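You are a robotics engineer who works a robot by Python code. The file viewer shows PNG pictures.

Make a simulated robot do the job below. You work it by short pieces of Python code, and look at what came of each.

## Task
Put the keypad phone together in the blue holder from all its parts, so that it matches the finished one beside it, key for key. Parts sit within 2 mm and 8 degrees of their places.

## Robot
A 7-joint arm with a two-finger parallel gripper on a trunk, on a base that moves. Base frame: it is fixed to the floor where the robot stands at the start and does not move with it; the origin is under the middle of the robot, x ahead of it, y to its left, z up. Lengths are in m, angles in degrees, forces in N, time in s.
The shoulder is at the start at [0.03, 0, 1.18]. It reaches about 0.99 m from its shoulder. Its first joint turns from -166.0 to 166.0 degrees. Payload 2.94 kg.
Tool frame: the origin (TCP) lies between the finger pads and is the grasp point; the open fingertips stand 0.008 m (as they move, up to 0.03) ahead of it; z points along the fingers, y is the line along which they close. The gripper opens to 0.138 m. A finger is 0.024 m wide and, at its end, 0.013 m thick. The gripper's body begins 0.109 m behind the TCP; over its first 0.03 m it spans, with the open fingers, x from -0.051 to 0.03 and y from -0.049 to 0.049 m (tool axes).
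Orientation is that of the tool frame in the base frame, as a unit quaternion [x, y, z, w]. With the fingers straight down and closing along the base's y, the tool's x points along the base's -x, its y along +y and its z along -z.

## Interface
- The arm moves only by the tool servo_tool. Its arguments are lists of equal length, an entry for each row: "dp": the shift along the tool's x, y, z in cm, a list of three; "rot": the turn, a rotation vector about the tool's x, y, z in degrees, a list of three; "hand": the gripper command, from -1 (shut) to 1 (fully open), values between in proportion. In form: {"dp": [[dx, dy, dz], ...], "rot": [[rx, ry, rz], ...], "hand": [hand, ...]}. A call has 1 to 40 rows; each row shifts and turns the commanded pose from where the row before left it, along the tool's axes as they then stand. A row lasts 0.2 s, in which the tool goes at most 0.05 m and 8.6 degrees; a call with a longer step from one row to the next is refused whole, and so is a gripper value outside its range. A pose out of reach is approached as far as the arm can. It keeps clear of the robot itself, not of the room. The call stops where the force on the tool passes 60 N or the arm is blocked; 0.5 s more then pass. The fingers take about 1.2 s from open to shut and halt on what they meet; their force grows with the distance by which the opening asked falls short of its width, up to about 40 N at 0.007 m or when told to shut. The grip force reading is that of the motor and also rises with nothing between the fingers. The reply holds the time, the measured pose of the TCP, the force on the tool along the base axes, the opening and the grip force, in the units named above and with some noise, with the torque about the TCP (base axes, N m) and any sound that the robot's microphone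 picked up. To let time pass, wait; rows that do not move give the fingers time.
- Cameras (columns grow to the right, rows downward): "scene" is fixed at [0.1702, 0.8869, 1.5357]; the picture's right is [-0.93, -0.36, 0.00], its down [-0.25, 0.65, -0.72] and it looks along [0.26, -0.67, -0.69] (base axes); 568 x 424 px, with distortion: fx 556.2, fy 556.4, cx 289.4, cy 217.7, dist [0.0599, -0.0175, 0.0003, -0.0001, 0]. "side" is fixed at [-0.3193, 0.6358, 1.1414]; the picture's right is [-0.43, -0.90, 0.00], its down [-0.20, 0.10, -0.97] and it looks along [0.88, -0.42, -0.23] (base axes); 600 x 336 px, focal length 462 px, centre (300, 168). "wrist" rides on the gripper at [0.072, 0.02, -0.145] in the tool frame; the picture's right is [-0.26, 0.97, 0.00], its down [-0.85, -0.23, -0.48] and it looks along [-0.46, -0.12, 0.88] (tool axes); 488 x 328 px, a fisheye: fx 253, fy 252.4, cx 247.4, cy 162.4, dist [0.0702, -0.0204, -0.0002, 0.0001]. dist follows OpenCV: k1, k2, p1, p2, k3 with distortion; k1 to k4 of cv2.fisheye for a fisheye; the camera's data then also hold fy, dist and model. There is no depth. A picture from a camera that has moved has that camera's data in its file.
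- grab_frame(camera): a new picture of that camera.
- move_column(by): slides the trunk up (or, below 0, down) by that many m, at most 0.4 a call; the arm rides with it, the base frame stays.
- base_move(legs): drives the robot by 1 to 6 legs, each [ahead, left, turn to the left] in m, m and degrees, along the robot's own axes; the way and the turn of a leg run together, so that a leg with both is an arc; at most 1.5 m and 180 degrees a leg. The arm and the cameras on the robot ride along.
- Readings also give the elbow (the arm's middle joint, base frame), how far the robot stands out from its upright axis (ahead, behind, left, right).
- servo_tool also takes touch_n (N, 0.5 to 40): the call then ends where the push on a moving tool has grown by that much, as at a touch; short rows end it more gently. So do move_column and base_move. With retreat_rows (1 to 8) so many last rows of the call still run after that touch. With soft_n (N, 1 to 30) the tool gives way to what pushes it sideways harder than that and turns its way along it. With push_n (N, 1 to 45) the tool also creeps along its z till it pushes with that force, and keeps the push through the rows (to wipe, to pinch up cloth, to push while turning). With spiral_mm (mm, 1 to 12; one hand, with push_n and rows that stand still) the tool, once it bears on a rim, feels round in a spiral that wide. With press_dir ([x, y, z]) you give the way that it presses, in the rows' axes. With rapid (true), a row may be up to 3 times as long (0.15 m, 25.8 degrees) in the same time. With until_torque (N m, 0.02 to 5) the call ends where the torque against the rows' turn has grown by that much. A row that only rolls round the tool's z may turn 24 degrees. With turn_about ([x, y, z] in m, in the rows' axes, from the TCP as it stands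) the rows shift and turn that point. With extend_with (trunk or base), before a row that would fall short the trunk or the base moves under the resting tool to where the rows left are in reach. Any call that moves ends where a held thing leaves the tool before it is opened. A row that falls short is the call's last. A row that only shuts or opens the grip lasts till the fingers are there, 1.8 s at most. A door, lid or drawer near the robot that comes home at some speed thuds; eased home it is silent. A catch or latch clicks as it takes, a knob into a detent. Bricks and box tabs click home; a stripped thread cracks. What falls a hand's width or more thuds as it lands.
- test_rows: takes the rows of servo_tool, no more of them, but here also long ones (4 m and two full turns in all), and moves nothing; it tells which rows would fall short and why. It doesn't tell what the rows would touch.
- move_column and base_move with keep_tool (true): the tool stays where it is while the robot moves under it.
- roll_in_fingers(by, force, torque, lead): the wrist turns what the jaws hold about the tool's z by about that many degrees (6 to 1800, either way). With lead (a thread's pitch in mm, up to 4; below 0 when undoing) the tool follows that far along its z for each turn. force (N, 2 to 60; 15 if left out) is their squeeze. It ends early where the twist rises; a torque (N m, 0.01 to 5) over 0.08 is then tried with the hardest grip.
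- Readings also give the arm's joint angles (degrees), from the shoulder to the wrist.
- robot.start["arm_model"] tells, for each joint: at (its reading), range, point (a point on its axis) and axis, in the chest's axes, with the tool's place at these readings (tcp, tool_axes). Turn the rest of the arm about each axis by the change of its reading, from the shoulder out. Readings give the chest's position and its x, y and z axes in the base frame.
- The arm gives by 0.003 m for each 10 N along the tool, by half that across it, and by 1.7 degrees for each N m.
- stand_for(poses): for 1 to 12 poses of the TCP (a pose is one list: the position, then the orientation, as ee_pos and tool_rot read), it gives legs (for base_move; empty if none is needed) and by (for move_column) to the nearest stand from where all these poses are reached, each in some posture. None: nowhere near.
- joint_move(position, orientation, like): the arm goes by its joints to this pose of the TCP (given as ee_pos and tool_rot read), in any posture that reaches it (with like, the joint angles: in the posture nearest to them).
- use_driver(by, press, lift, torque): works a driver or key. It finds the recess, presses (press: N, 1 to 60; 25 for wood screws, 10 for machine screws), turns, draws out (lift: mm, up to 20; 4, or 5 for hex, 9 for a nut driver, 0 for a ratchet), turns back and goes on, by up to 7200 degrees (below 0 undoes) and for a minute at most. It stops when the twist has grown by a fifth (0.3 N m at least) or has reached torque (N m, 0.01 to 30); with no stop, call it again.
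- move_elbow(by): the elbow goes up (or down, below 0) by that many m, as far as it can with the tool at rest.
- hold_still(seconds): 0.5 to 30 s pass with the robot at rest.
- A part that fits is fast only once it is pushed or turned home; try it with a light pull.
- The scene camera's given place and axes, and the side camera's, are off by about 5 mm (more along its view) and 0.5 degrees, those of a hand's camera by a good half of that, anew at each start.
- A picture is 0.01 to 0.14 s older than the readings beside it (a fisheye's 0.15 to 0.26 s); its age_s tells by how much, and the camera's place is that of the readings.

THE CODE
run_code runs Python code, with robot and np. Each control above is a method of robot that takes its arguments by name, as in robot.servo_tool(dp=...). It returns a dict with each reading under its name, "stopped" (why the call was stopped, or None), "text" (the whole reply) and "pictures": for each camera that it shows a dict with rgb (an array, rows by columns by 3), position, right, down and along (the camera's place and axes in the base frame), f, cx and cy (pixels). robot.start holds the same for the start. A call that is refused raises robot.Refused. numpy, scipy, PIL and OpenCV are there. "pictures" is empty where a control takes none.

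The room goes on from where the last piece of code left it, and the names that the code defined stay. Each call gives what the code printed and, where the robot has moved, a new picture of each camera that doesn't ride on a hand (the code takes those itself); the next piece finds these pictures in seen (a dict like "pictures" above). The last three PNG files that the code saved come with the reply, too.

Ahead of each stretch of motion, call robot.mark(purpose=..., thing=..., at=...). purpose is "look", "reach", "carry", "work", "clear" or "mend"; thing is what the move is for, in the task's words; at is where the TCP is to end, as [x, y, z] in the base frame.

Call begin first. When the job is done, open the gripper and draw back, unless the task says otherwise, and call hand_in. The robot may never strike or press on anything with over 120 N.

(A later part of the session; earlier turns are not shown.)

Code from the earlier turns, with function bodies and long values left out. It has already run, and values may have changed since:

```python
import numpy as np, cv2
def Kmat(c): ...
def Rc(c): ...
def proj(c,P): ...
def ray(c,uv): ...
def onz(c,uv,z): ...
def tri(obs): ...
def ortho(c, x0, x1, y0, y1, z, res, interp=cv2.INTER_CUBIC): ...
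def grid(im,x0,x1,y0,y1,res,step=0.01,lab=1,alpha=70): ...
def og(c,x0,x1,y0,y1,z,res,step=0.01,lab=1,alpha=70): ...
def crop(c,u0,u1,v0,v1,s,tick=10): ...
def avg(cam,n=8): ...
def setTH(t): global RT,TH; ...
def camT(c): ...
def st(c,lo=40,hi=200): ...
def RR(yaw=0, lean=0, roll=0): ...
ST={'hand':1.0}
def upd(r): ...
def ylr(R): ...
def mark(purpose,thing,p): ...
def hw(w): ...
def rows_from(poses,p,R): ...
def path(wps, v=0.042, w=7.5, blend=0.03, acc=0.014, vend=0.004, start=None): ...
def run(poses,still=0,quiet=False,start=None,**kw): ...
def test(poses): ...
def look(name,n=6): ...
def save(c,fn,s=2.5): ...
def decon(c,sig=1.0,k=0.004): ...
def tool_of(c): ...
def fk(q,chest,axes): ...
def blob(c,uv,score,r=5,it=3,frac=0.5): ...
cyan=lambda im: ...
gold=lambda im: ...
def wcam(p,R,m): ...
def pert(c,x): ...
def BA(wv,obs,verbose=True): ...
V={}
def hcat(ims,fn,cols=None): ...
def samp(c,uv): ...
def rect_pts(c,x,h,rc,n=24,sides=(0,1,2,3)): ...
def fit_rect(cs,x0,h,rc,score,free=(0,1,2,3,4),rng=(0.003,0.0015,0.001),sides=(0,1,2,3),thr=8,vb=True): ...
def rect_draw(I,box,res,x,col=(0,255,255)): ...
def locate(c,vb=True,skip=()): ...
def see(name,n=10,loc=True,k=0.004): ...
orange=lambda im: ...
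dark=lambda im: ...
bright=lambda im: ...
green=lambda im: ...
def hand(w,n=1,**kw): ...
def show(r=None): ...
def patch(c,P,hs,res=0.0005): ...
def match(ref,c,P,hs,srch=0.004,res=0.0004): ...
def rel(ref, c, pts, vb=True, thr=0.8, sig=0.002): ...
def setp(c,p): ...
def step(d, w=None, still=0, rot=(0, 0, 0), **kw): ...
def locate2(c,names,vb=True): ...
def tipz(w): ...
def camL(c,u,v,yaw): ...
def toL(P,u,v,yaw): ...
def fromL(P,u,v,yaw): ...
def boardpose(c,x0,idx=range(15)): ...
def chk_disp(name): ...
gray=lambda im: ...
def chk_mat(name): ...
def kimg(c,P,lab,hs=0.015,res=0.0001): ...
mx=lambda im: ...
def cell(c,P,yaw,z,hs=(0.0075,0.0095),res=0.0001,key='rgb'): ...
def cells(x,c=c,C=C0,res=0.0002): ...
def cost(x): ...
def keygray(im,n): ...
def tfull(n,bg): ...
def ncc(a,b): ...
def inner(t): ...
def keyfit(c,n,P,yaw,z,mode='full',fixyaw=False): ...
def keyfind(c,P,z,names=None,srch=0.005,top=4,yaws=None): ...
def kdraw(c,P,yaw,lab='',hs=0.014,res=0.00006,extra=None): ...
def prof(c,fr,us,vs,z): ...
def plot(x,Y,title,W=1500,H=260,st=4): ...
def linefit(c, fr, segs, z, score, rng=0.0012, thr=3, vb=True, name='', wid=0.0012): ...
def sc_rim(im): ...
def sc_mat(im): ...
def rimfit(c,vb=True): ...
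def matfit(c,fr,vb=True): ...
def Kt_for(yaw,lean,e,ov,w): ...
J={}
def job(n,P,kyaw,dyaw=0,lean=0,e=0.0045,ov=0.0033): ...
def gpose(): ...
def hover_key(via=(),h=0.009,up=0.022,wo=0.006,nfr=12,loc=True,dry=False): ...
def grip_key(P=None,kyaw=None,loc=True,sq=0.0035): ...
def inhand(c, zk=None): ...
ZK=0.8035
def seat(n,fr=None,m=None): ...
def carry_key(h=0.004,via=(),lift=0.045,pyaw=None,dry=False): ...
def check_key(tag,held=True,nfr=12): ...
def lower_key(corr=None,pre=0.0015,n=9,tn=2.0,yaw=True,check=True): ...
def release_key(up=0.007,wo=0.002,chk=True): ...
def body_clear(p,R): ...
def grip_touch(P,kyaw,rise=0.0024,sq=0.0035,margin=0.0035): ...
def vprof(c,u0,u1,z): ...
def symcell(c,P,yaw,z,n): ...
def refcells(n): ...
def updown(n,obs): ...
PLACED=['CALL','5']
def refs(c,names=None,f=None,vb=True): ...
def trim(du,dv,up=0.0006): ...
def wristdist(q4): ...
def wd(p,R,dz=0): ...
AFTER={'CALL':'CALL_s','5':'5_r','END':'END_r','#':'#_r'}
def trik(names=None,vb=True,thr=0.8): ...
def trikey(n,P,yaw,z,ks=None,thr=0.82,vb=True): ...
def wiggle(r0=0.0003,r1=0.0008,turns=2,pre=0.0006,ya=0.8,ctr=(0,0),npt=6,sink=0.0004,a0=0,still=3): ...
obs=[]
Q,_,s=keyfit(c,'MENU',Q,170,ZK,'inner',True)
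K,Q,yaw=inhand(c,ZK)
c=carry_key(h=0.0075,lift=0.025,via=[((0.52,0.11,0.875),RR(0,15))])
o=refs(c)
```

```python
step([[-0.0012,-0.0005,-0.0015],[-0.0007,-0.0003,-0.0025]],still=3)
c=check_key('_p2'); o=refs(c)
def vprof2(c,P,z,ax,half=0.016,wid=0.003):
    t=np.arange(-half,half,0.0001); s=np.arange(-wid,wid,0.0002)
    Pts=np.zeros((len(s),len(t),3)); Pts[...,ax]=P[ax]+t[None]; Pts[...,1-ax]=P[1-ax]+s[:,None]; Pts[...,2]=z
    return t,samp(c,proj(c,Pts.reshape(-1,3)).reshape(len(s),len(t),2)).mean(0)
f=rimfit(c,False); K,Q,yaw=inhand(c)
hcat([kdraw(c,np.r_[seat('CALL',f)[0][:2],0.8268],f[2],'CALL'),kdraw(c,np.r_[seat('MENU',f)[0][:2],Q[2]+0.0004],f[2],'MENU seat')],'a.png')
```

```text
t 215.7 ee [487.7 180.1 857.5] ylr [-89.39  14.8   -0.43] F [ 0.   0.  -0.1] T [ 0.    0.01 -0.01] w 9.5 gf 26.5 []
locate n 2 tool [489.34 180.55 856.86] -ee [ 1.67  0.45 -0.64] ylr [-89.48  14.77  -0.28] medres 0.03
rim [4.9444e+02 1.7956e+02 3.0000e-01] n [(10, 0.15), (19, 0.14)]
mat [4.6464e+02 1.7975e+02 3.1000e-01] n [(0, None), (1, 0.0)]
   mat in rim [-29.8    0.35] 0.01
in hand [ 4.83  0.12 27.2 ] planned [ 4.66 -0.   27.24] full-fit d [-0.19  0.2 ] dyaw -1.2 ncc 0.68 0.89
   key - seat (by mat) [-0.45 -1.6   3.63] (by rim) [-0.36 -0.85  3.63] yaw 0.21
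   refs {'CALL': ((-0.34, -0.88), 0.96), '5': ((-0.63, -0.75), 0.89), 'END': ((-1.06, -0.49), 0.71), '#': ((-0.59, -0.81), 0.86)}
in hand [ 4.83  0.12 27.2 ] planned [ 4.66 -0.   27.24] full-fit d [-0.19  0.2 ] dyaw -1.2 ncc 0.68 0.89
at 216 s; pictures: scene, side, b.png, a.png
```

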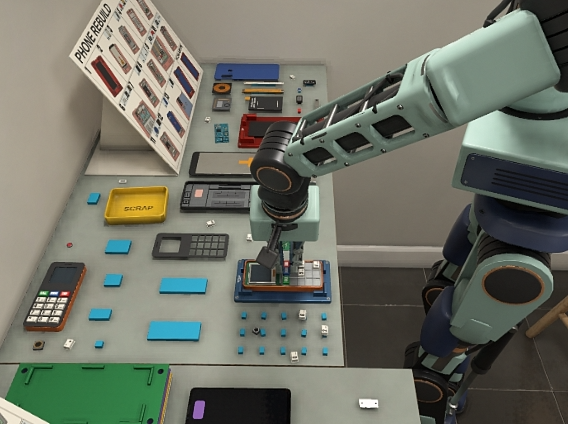

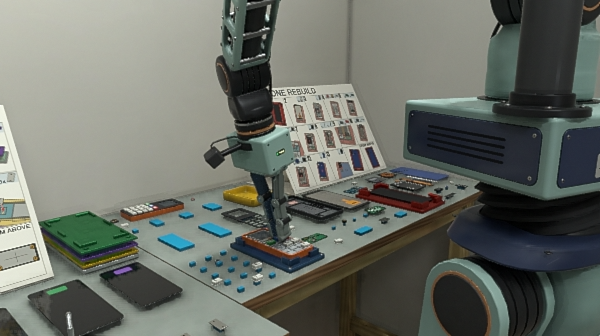

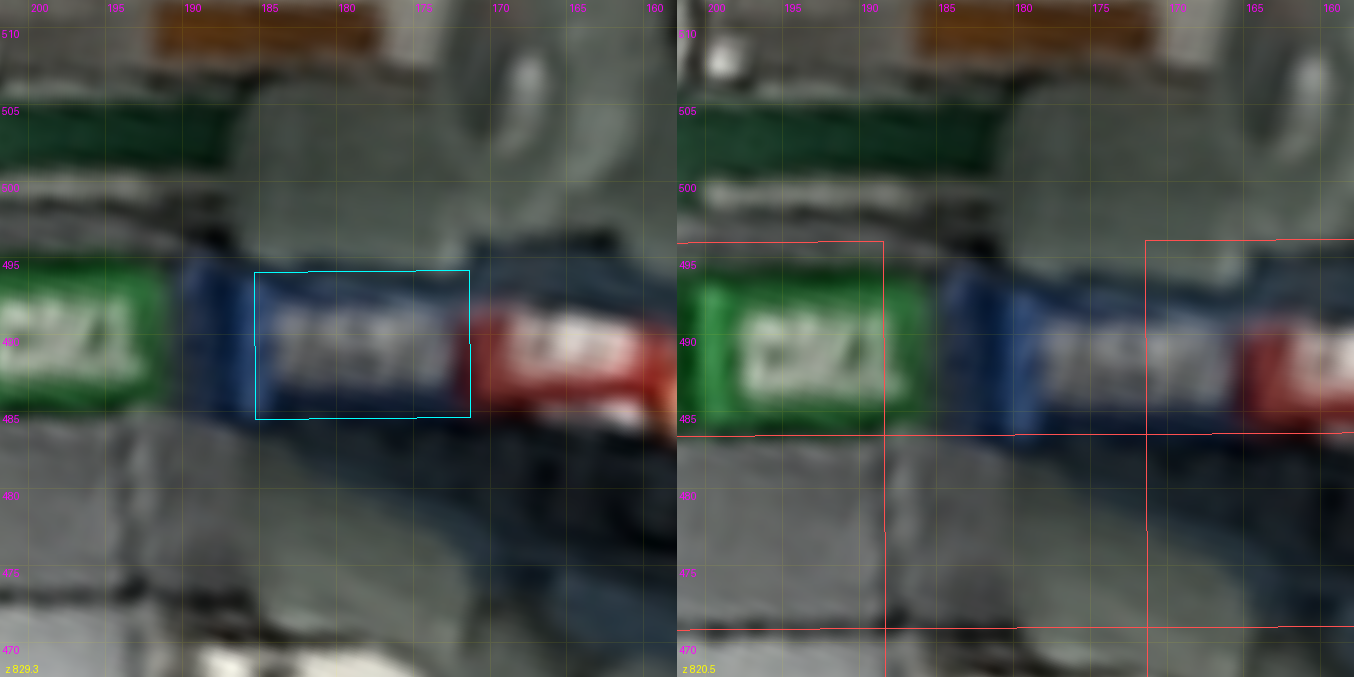

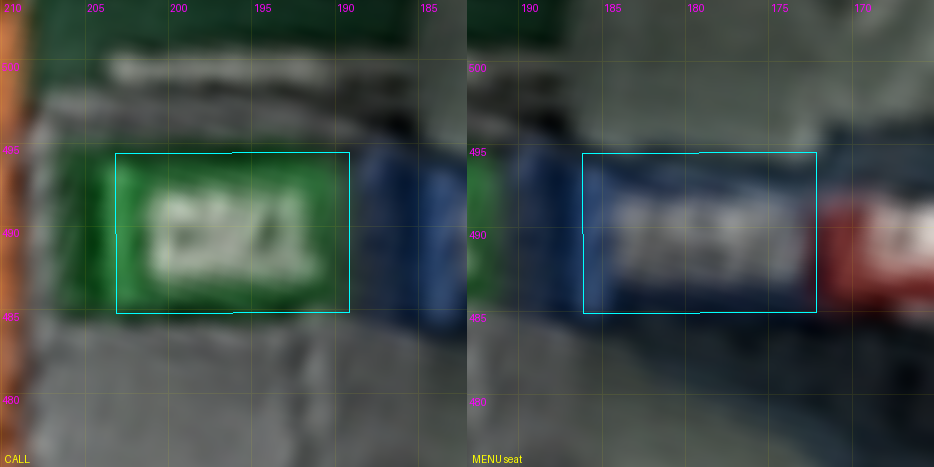

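```python
c=lower_key(corr=(0.00015,0.00055,0),pre=0.001,yaw=False); o=refs(c)
```

```text
t 216.4 ee [486.9 181.  856.9] ylr [-89.39  14.8   -0.43] F [-0.4  0.5  0.2] T [ 0.04  0.01 -0.04] w 9.5 gf 26.7 []
t 217.8 ee [487.1 182.3 856. ] ylr [-89.51  14.66  -0.23] F [0.2 0.5 0.1] T [0.   0.   0.01] w 9.5 gf 26.5 ['stopped in row 5: the force on the tool changed by as much as was asked; the commanded pose now lies on the ro']
locate n 3 tool [489.38 181.73 854.75] -ee [ 2.27 -0.59 -1.25] ylr [-89.49  14.79  -0.31] medres 0.04
rim [4.9391e+02 1.7945e+02 3.8000e-01] n [(10, 0.43), (17, 0.13)]
mat [4.640e+02 1.797e+02 3.900e-01] n [(0, None), (1, 0.0)]
   mat in rim [-29.9    0.45] 0.01
in hand [ 4.82  0.13 27.2 ] planned [ 4.66 -0.   27.24] full-fit d [-0.22 -0.  ] dyaw -0.6 ncc 0.73 0.91
   key - seat (by mat) [ 0.23 -0.42  1.52] (by rim) [0.22 0.43 1.52] yaw 0.11
   refs {'CALL': ((0.23, -0.95), 0.97), 'END': ((-1.0, -0.46), 0.74), '#': ((-0.03, -0.88), 0.87)}
at 218 s; pictures: scene, side, b.png
```

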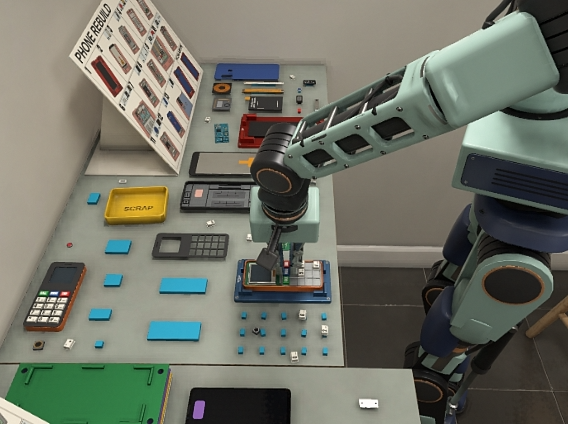

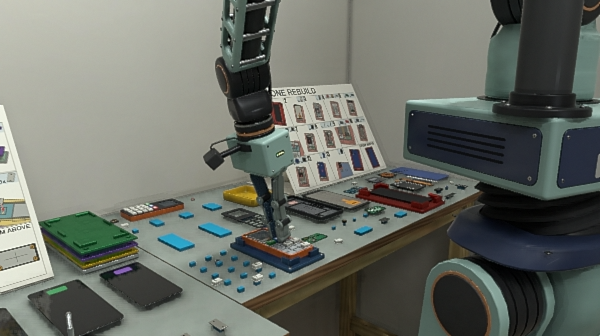

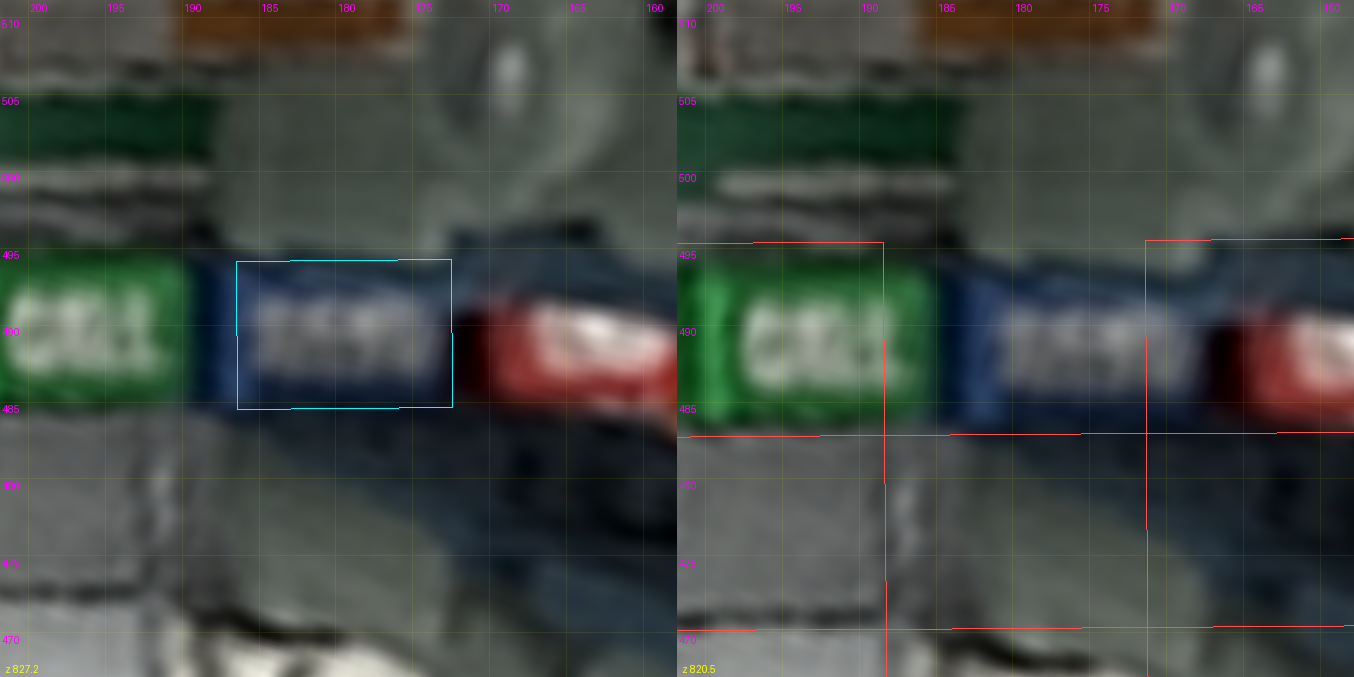

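```python
mark('work','key MENU',ST['p']+[0,-0.0008,-0.001])
step([[0,-0.0003,-0.0005],[0,-0.0003,-0.0002],[0,-0.0002,-0.0002],[0,-0.0002,-0.0003]],still=3)
c=check_key('_w'); o=refs(c)
```

```text
t 219.3 ee [487.1 182.3 855.9] ylr [-89.51  14.66  -0.23] F [ 0.  -0.2  2.4] T [ 0.01 -0.    0.  ] w 9.5 gf 26.0 []
locate n 3 tool [489.37 181.64 854.61] -ee [ 2.25 -0.69 -1.29] ylr [-89.5   14.79  -0.3 ] medres 0.05
rim [4.9404e+02 1.7943e+02 4.2000e-01] n [(10, 0.35), (17, 0.11)]
mat [4.6414e+02 1.7996e+02 4.3000e-01] n [(0, None), (1, 0.0)]
   mat in rim [-29.9    0.74] 0.01
in hand [ 4.78  0.12 27.21] planned [ 4.66 -0.   27.24] full-fit d [-0.21  0.03] dyaw -1.2 ncc 0.71 0.90
   key - seat (by mat) [ 0.07 -0.83  1.38] (by rim) [0.06 0.32 1.38] yaw 0.07
   refs {'CALL': ((0.13, -0.91), 0.97), 'END': ((-1.16, -0.39), 0.74), '#': ((-0.2, -0.9), 0.89)}
at 219 s; pictures: scene, side, b.png
```

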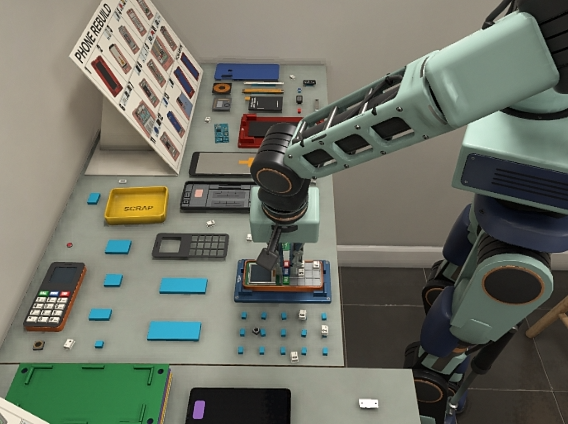

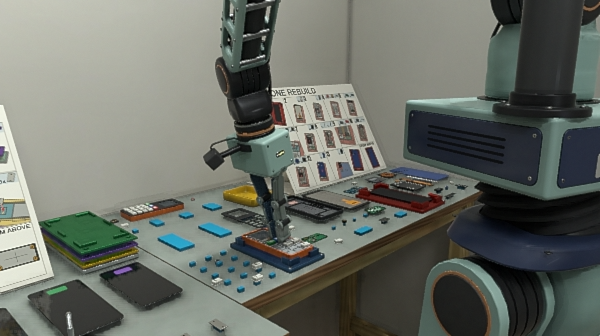

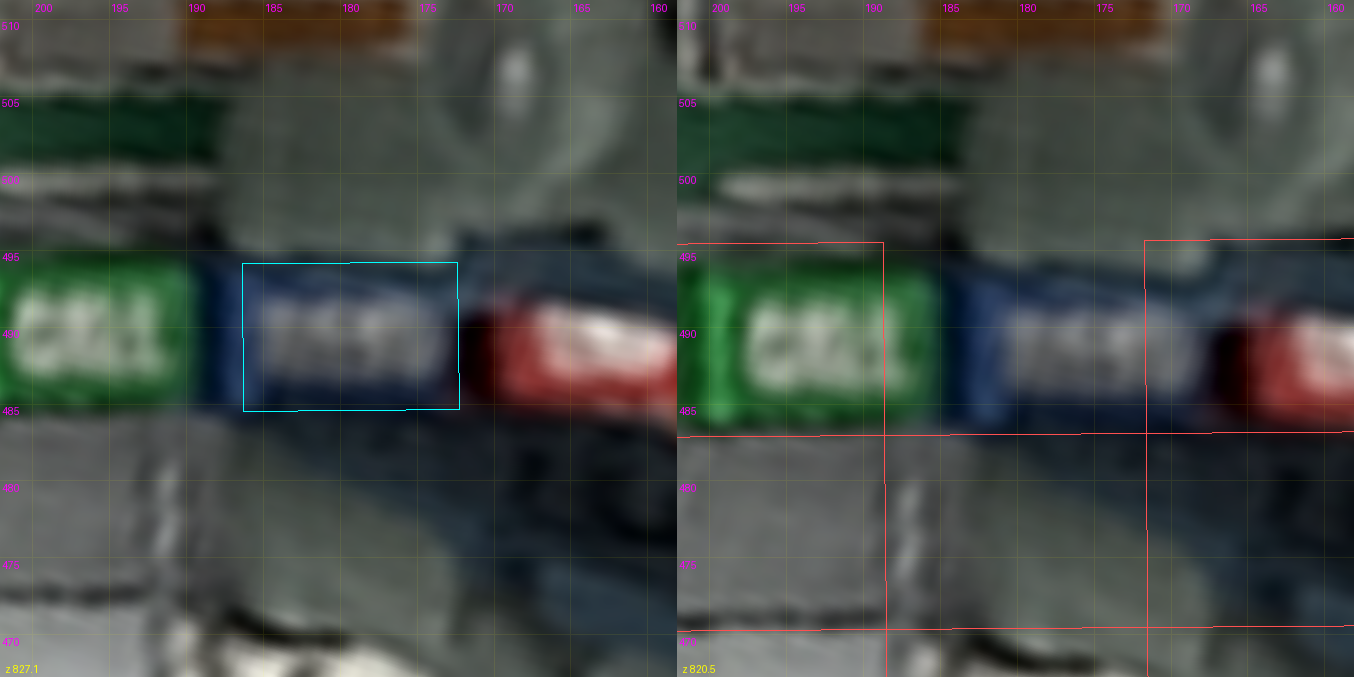

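```python
step([[0,-0.0004,0],[0,-0.0003,0]],still=3)
c=check_key('_w'); o=refs(c)
```

```text
t 220.4 ee [487.1 181.8 855.8] ylr [-89.51  14.66  -0.23] F [0.  0.7 2.7] T [ 0.06  0.04 -0.01] w 9.5 gf 26.3 []
locate n 3 tool [489.46 181.12 854.6 ] -ee [ 2.33 -0.67 -1.2 ] ylr [-89.5   14.74  -0.39] medres 0.01
rim [4.9398e+02 1.7939e+02 3.4000e-01] n [(10, 0.35), (16, 0.09)]
mat [4.6408e+02 1.7916e+02 3.4000e-01] n [(0, None), (1, 0.0)]
   mat in rim [-29.9   -0.05] 0.0
in hand [ 4.76  0.11 27.21] planned [ 4.66 -0.   27.24] full-fit d [-0.21 -0.01] dyaw -1.1 ncc 0.71 0.90
   key - seat (by mat) [ 0.16 -0.51  1.37] (by rim) [ 0.16 -0.16  1.37] yaw 0.15
   refs {'CALL': ((0.26, -1.29), 0.97), '5': ((-0.16, -0.84), 0.7), 'END': ((-1.03, -0.84), 0.76), '#': ((-0.15, -1.18), 0.87)}
at 220 s; pictures: scene, side, b.png
```

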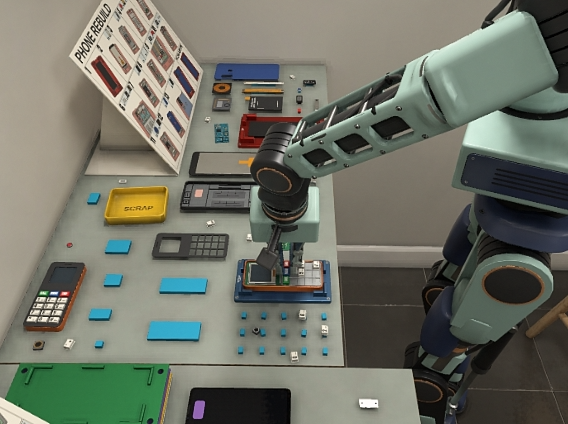

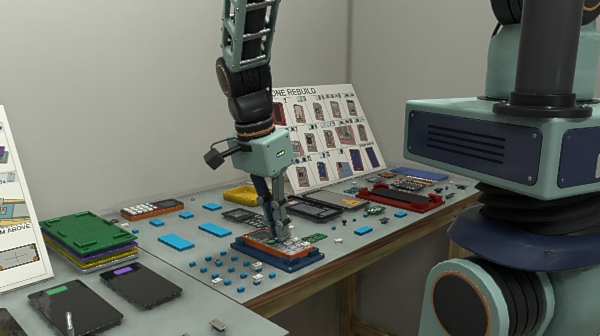

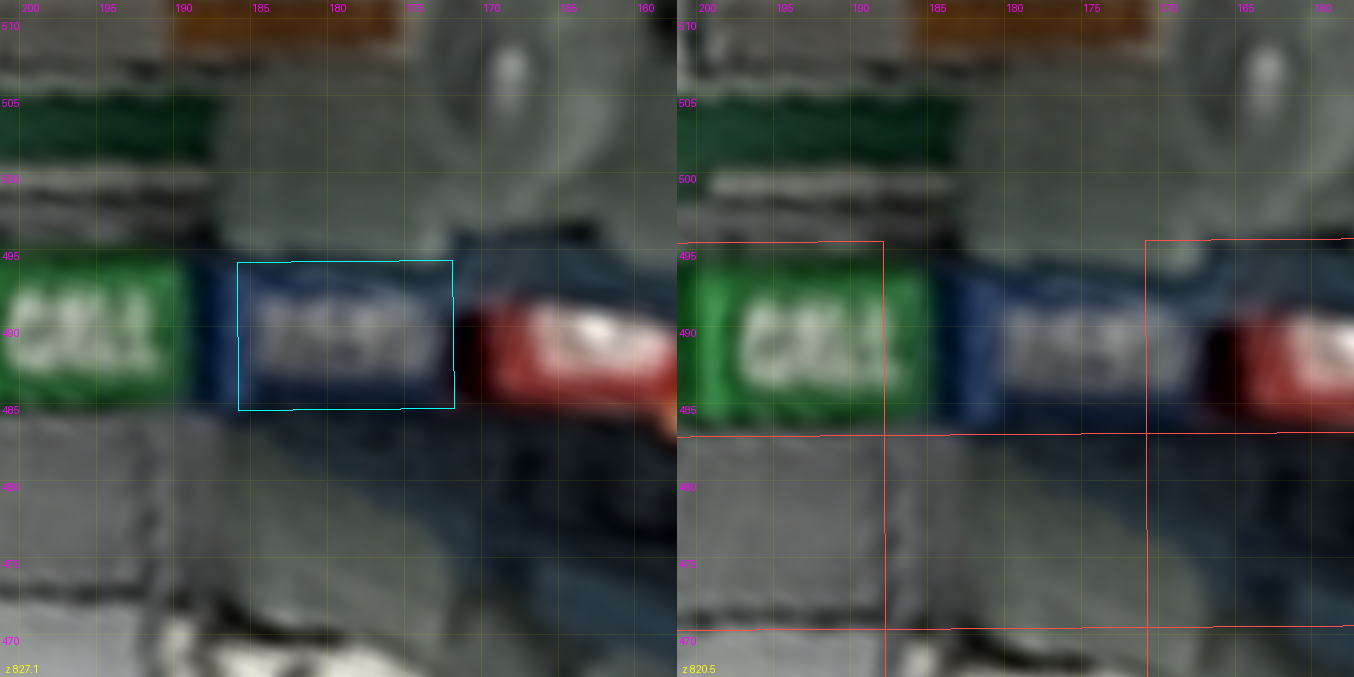

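```python
step([[0,-0.0003,0.0001],[0,-0.0003,0],[0,-0.0003,-0.0001]],still=3)
c=check_key('_w'); o=refs(c)
```

```text
t 221.7 ee [487.7 180.6 855.7] ylr [-89.42  14.67  -0.24] F [0.3 1.5 2.1] T [0.04 0.01 0.03] w 9.5 gf 26.6 []
locate n 2 tool [489.42 179.68 854.07] -ee [ 1.76 -0.95 -1.63] ylr [-89.5   14.62  -0.38] medres 0.04
rim [4.9445e+02 1.7939e+02 3.3000e-01] n [(10, 0.13), (17, 0.13)]
mat [4.6455e+02 1.7916e+02 3.4000e-01] n [(0, None), (1, 0.0)]
   mat in rim [-29.9   -0.05] 0.0
in hand [ 4.8   0.12 27.2 ] planned [ 4.66 -0.   27.24] full-fit d [-0.23 -0.03] dyaw -0.4 ncc 0.71 0.90
   key - seat (by mat) [-0.33 -1.86  0.83] (by rim) [-0.33 -1.51  0.83] yaw 0.16
   refs {'CALL': ((-0.47, -1.34), 0.96), '5': ((-0.63, -1.02), 0.86), 'END': ((-1.43, -0.96), 0.79), '#': ((-0.86, -1.13), 0.87)}
at 222 s; pictures: scene, side, b.png
```

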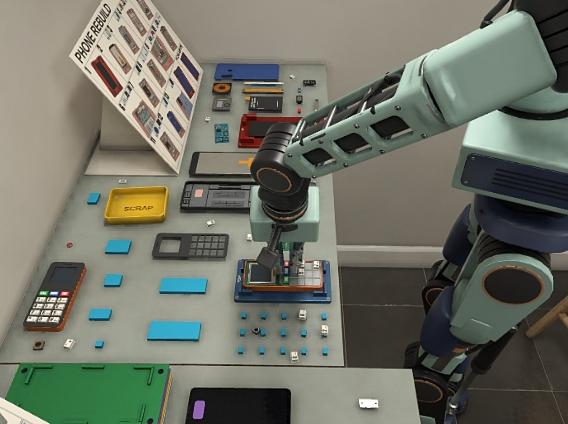

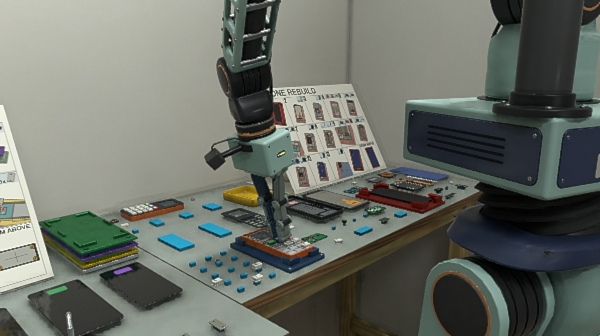

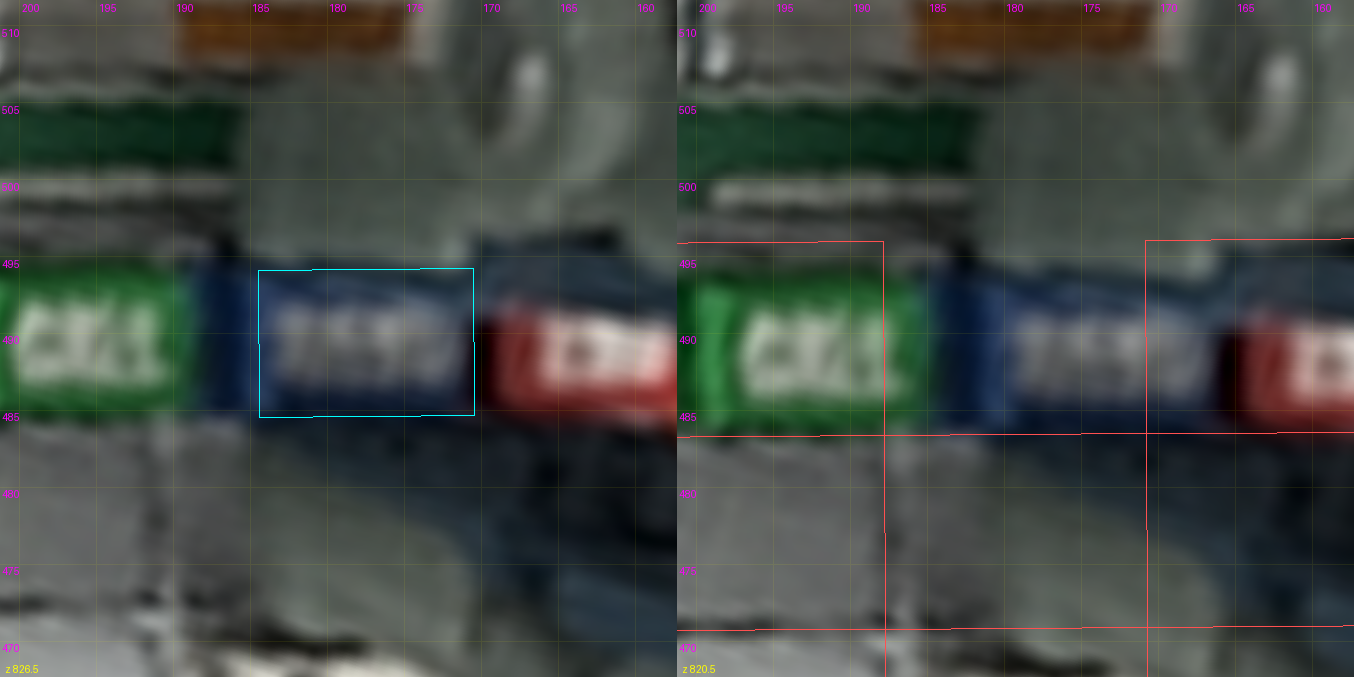

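```python
c=release_key(up=0.012,wo=0.0012); o=refs(c,names=['MENU','6','#','5','END','CALL']); print({k:(v[2].round(2)) for k,v in o.items()})
og(c,0.425,0.505,0.145,0.212,0.8268,0.00008,step=0.005,alpha=25).save('a.png')
```

```text
t 222.5 ee [487.7 178.8 854.3] ylr [-89.58  15.24  -0.24] F [0.1 0.9 0.7] T [ 0.01 -0.03 -0.03] w 10.6 gf 0.0 []
t 223.6 ee [487.6 178.6 865.6] ylr [-89.48  15.25  -0.25] F [-0.3  0.  -0.3] T [ 0.03 -0.   -0.02] w 10.6 gf 0.0 []
locate n 2 tool [489.21 179.19 864.22] -ee [ 1.65  0.55 -1.38] ylr [-89.44  15.16  -0.38] medres 0.04
rim [4.9388e+02 1.7949e+02 3.4000e-01] n [(10, 0.27), (18, 0.08)]
mat [4.6398e+02 1.7926e+02 3.4000e-01] n [(0, None), (1, 0.0)]
   mat in rim [-29.9   -0.05] 0.0
   ncc 0.82 0.95
   key - seat (by mat) [ 0.12 -1.24  0.  ] (by rim) [ 0.12 -0.89 -0.  ] yaw -1.29
   refs {'MENU': ((0.13, -0.9), 0.95), '#': ((-0.27, -1.07), 0.85), '5': ((-0.26, -0.99), 0.9), 'END': ((-0.26, -0.97), 0.91), 'CALL': ((-0.08, -1.21), 0.97)}
{'MENU': array([-0.12, -0.67]), '6': array([-0.28, -0.78]), '#': array([-0.44, -0.78]), '5': array([-0.28, -0.67]), 'END': array([-0.12, -0.77]), 'CALL': array([-0.12, -0.56])}
at 224 s; pictures: scene, side, b.png, a.png
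```

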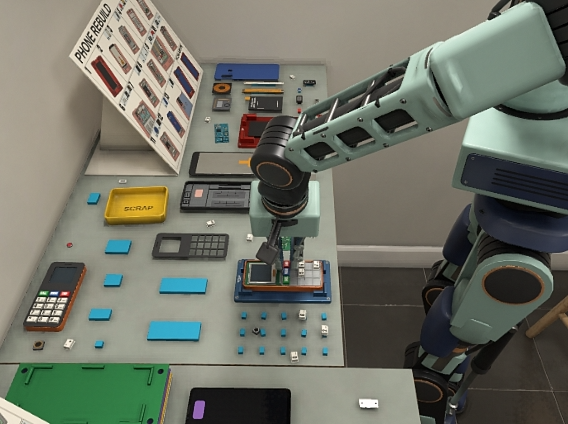

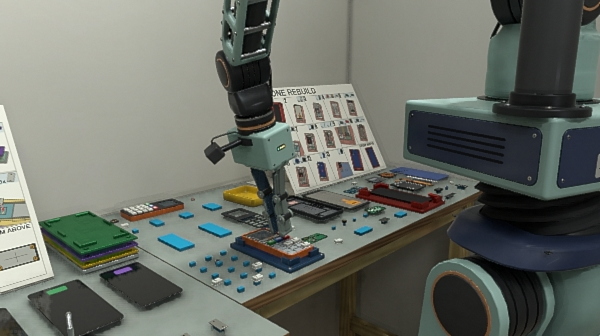

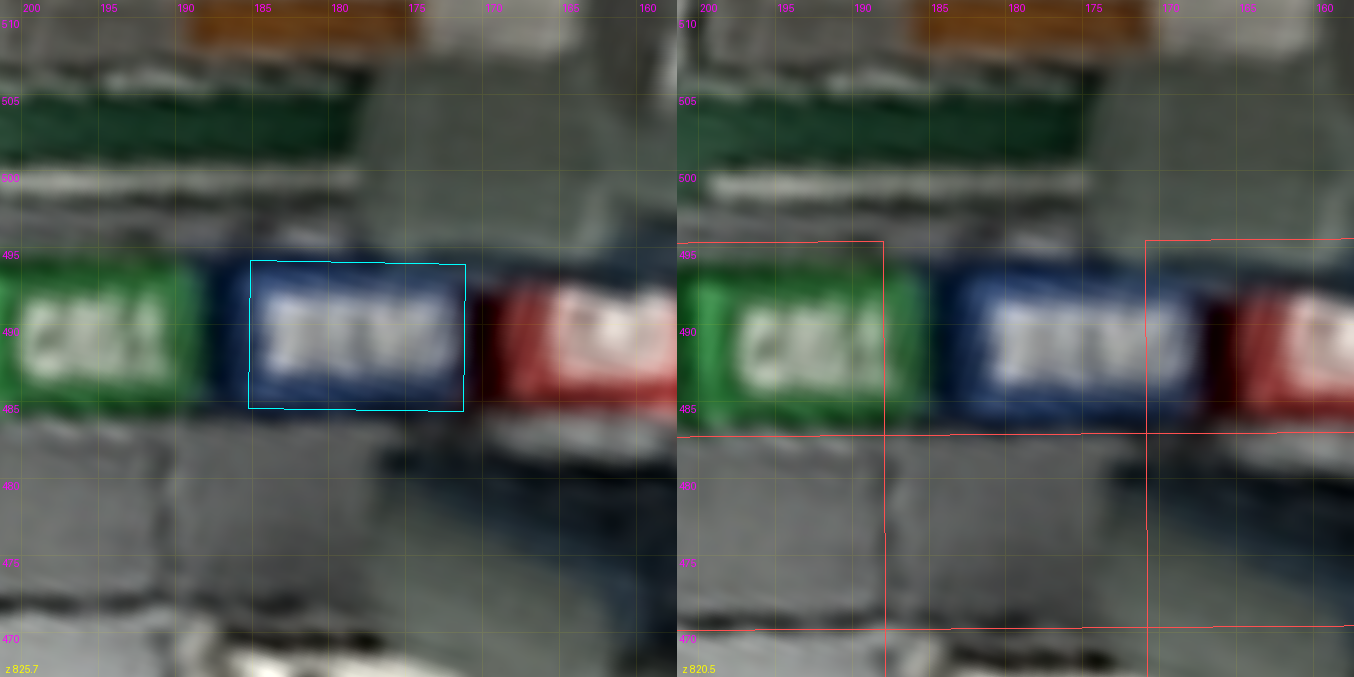

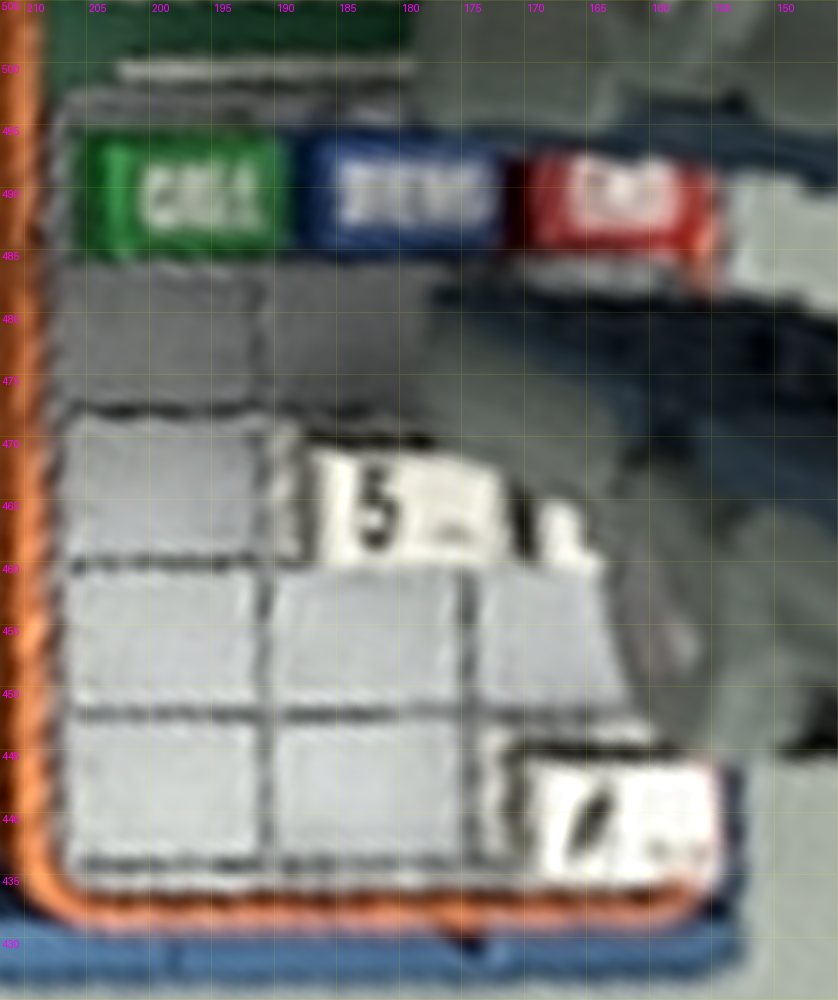

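```python
PLACED.append('MENU'); AFTER['MENU']='MENU_r'
job('4',(0.685,-0.300,ZK),-180,dyaw=90,lean=0,e=0.007,ov=0.0035)
g,R=gpose(); print(body_clear(g,R),wd(g,R))
c=hover_key(up=0.008,h=0.014,loc=False,via=[((0.58,-0.05,0.885),)])
r_=keyfind(c,J['P'],ZK,srch=0.008,top=3)
hcat([kimg(c,J['P'],'4?',0.022,0.0001)],'b.png'); save(c,'a.png')
```

```text
body max u 734 min v -356 min z 939 0.6693459976692634
t 227.7 ee [ 684.3 -304.2  845.1] ylr [-89.63  -0.19  -0.13] F [-0.5 -0.1 -0.1] T [0.01 0.01 0.  ] w 15.6 gf 0.1 []
chain [ 685.  -305.   843.7]
    4 [ 682.36 -297.04  803.5 ] yaw -183.5 ncc 0.775 0.917 inner d [ 0.01 -0.11]
    8 [ 682.29 -296.95  803.5 ] yaw 175.3 ncc 0.763 0.883 inner d [-0.12 -0.14]
    0 [ 682.25 -296.98  803.5 ] yaw -183.4 ncc 0.748 0.853 inner d [-0.18 -0.17]
at 228 s; pictures: scene, side, b.png, a.png
```

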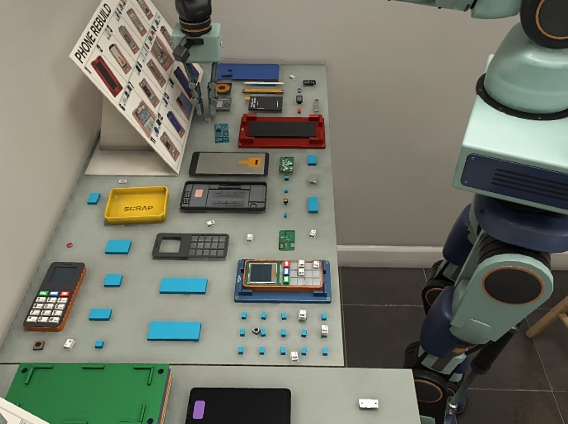

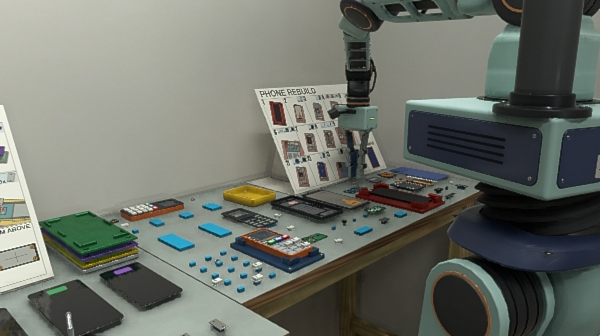

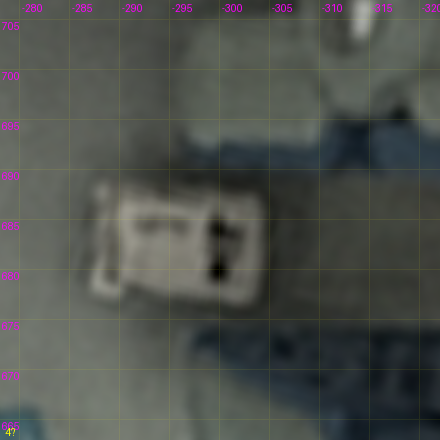

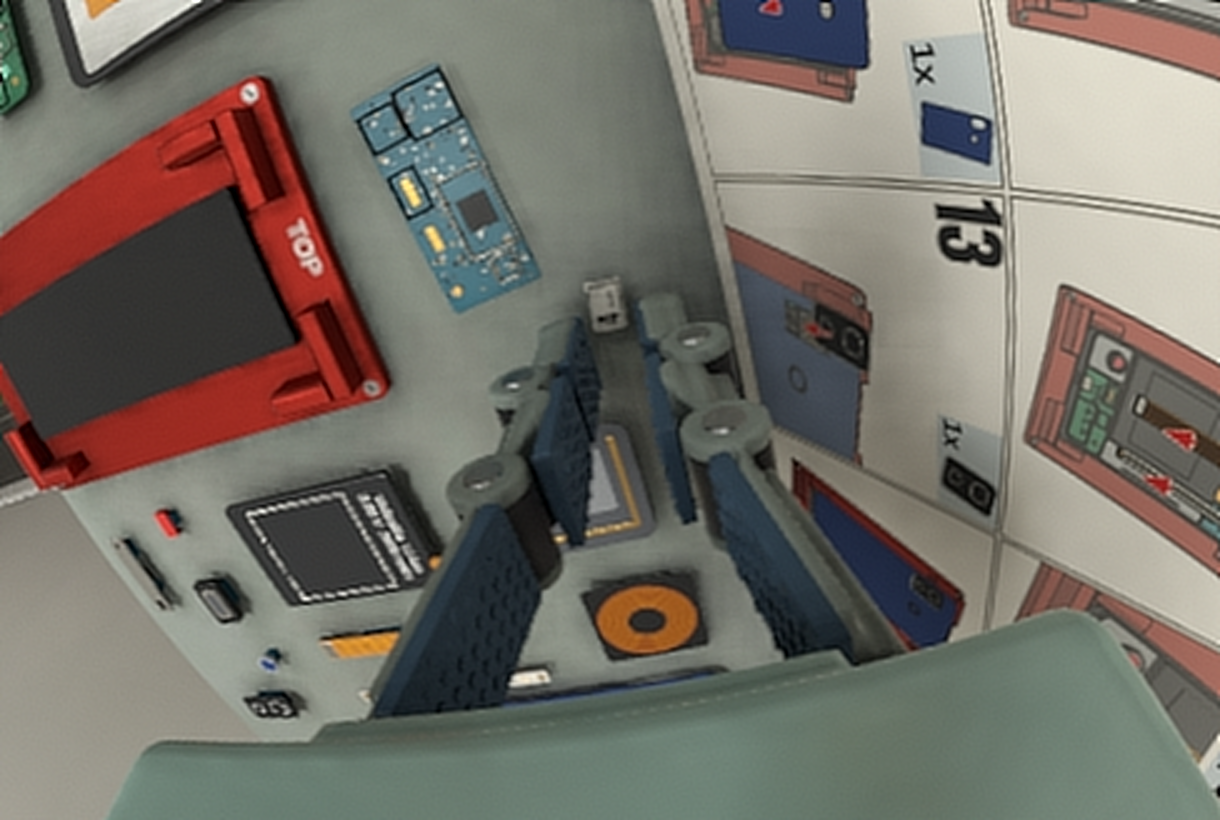

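```python
Q,y=np.array(r_[0][2]),r_[0][3]
c=grip_touch(Q,-183.5,rise=0.0024)
K,Q,yaw=inhand(c,ZK)
hcat([kdraw(V['4_t'],Q,yaw),kdraw(c,Q,yaw)],'a.png')
print([(n,round(keyfit(V['4_t'],n,Q,yaw,ZK,'inner',True)[2],2)) for n in ['4','9','*','0','8']])
```

```text
t 230.1 ee [ 682.3 -302.1  829. ] ylr [-93.73   0.21   0.3 ] F [-0.5  0.5 -0.5] T [-0.01 -0.02  0.  ] w 15.6 gf 0.1 ['stopped in row 4: the force on the tool changed by as much as was asked; the commanded pose now lies on the ro']
touch: ee z 829.0 model z 827.8
remaining [-0.03 -0.19  1.84] yaw -183.5 ncc 0.74 0.89
t 231.2 ee [ 681.8 -303.6  831.1] ylr [-93.73   0.21   0.3 ] F [0.3 0.2 0.7] T [ 0.    0.   -0.01] w 15.6 gf 0.0 []
t 231.9 ee [ 681.9 -303.4  831.3] ylr [-93.73   0.21   0.3 ] F [-0.1 -0.1 -0.2] T [0.02 0.   0.01] w 9.4 gf 25.3 []
t 232.4 ee [ 682.  -303.5  831.3] ylr [-93.73   0.21   0.3 ] F [ 0.1  0.3 -0. ] T [ 0.01 -0.01  0.01] w 9.4 gf 25.2 []
in hand [ 5.24 -0.2  26.12] planned [ 5.   -0.   26.12] full-fit d [-0.17  0.47] dyaw -2.7 ncc 0.32 0.77
[('4', np.float64(0.9)), ('9', np.float64(0.8)), ('*', np.float64(0.52)), ('0', np.float64(0.84)), ('8', np.float64(0.87))]
at 232 s; pictures: scene, side, a.png
```

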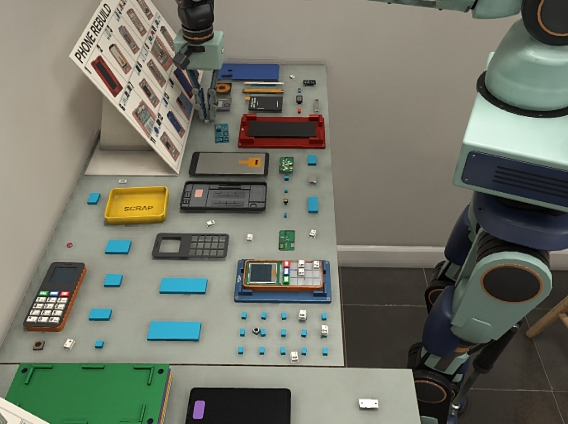

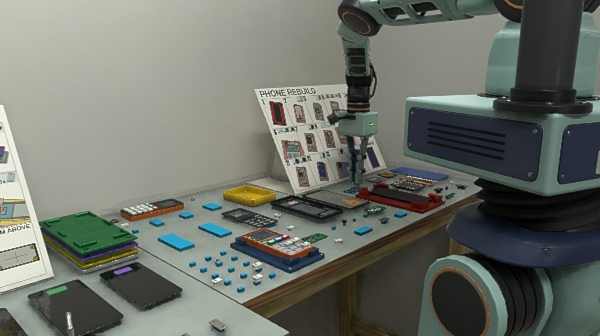

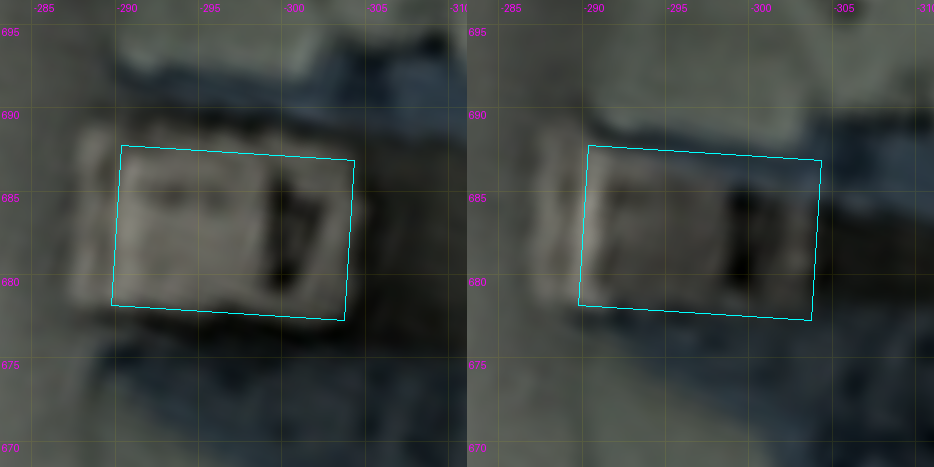

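```python
J['Kt']=K*np.array([1,0,1])
c=carry_key(h=0.005,lift=0.04,via=[((0.56,-0.05,0.89),RR(0,0))])
o=refs(c); print({k:(v[2].round(2)) for k,v in o.items()}); save(c,'a.png')
```

```text
t 238.9 ee [463.1 199.5 855.1] ylr [90.37  0.1  -0.35] F [-0.1  0.4 -0.2] T [-0.01 -0.01  0.01] w 9.4 gf 25.7 []
locate n 6 tool [465.24 198.55 854.43] -ee [ 2.16 -0.93 -0.67] ylr [90.47  0.11 -0.38] medres 0.13
rim [493.69 178.88   0.55] n [(10, 0.57), (18, 0.1)]
mat [463.8  177.69   0.65] n [(0, None), (1, 0.0)]
   mat in rim [-29.9   -0.91] 0.1
in hand [ 5.48 -0.16 26.12] planned [ 5.24 -0.   26.12] full-fit d [0.04 0.04] dyaw -1.6 ncc 0.68 0.85
   key - seat (by mat) [ 2.02 -1.57  2.6 ] (by rim) [ 1.99 -2.08  2.6 ] yaw -0.18
   refs {'CALL': ((0.78, -0.67), 0.8), '5': ((0.89, 0.04), 0.93), 'END': ((0.69, 0.11), 0.97), '#': ((0.78, 0.15), 0.94), '6': ((0.76, -0.07), 0.95), 'MENU': ((0.76, -0.21), 0.97)}
{'CALL': array([0.25, 0.38]), '5': array([0.11, 0.29]), 'END': array([0.25, 0.19]), '#': array([-0.04,  0.19]), '6': array([0.11, 0.19]), 'MENU': array([0.25, 0.29])}
at 239 s; pictures: scene, side, b.png, a.png
```

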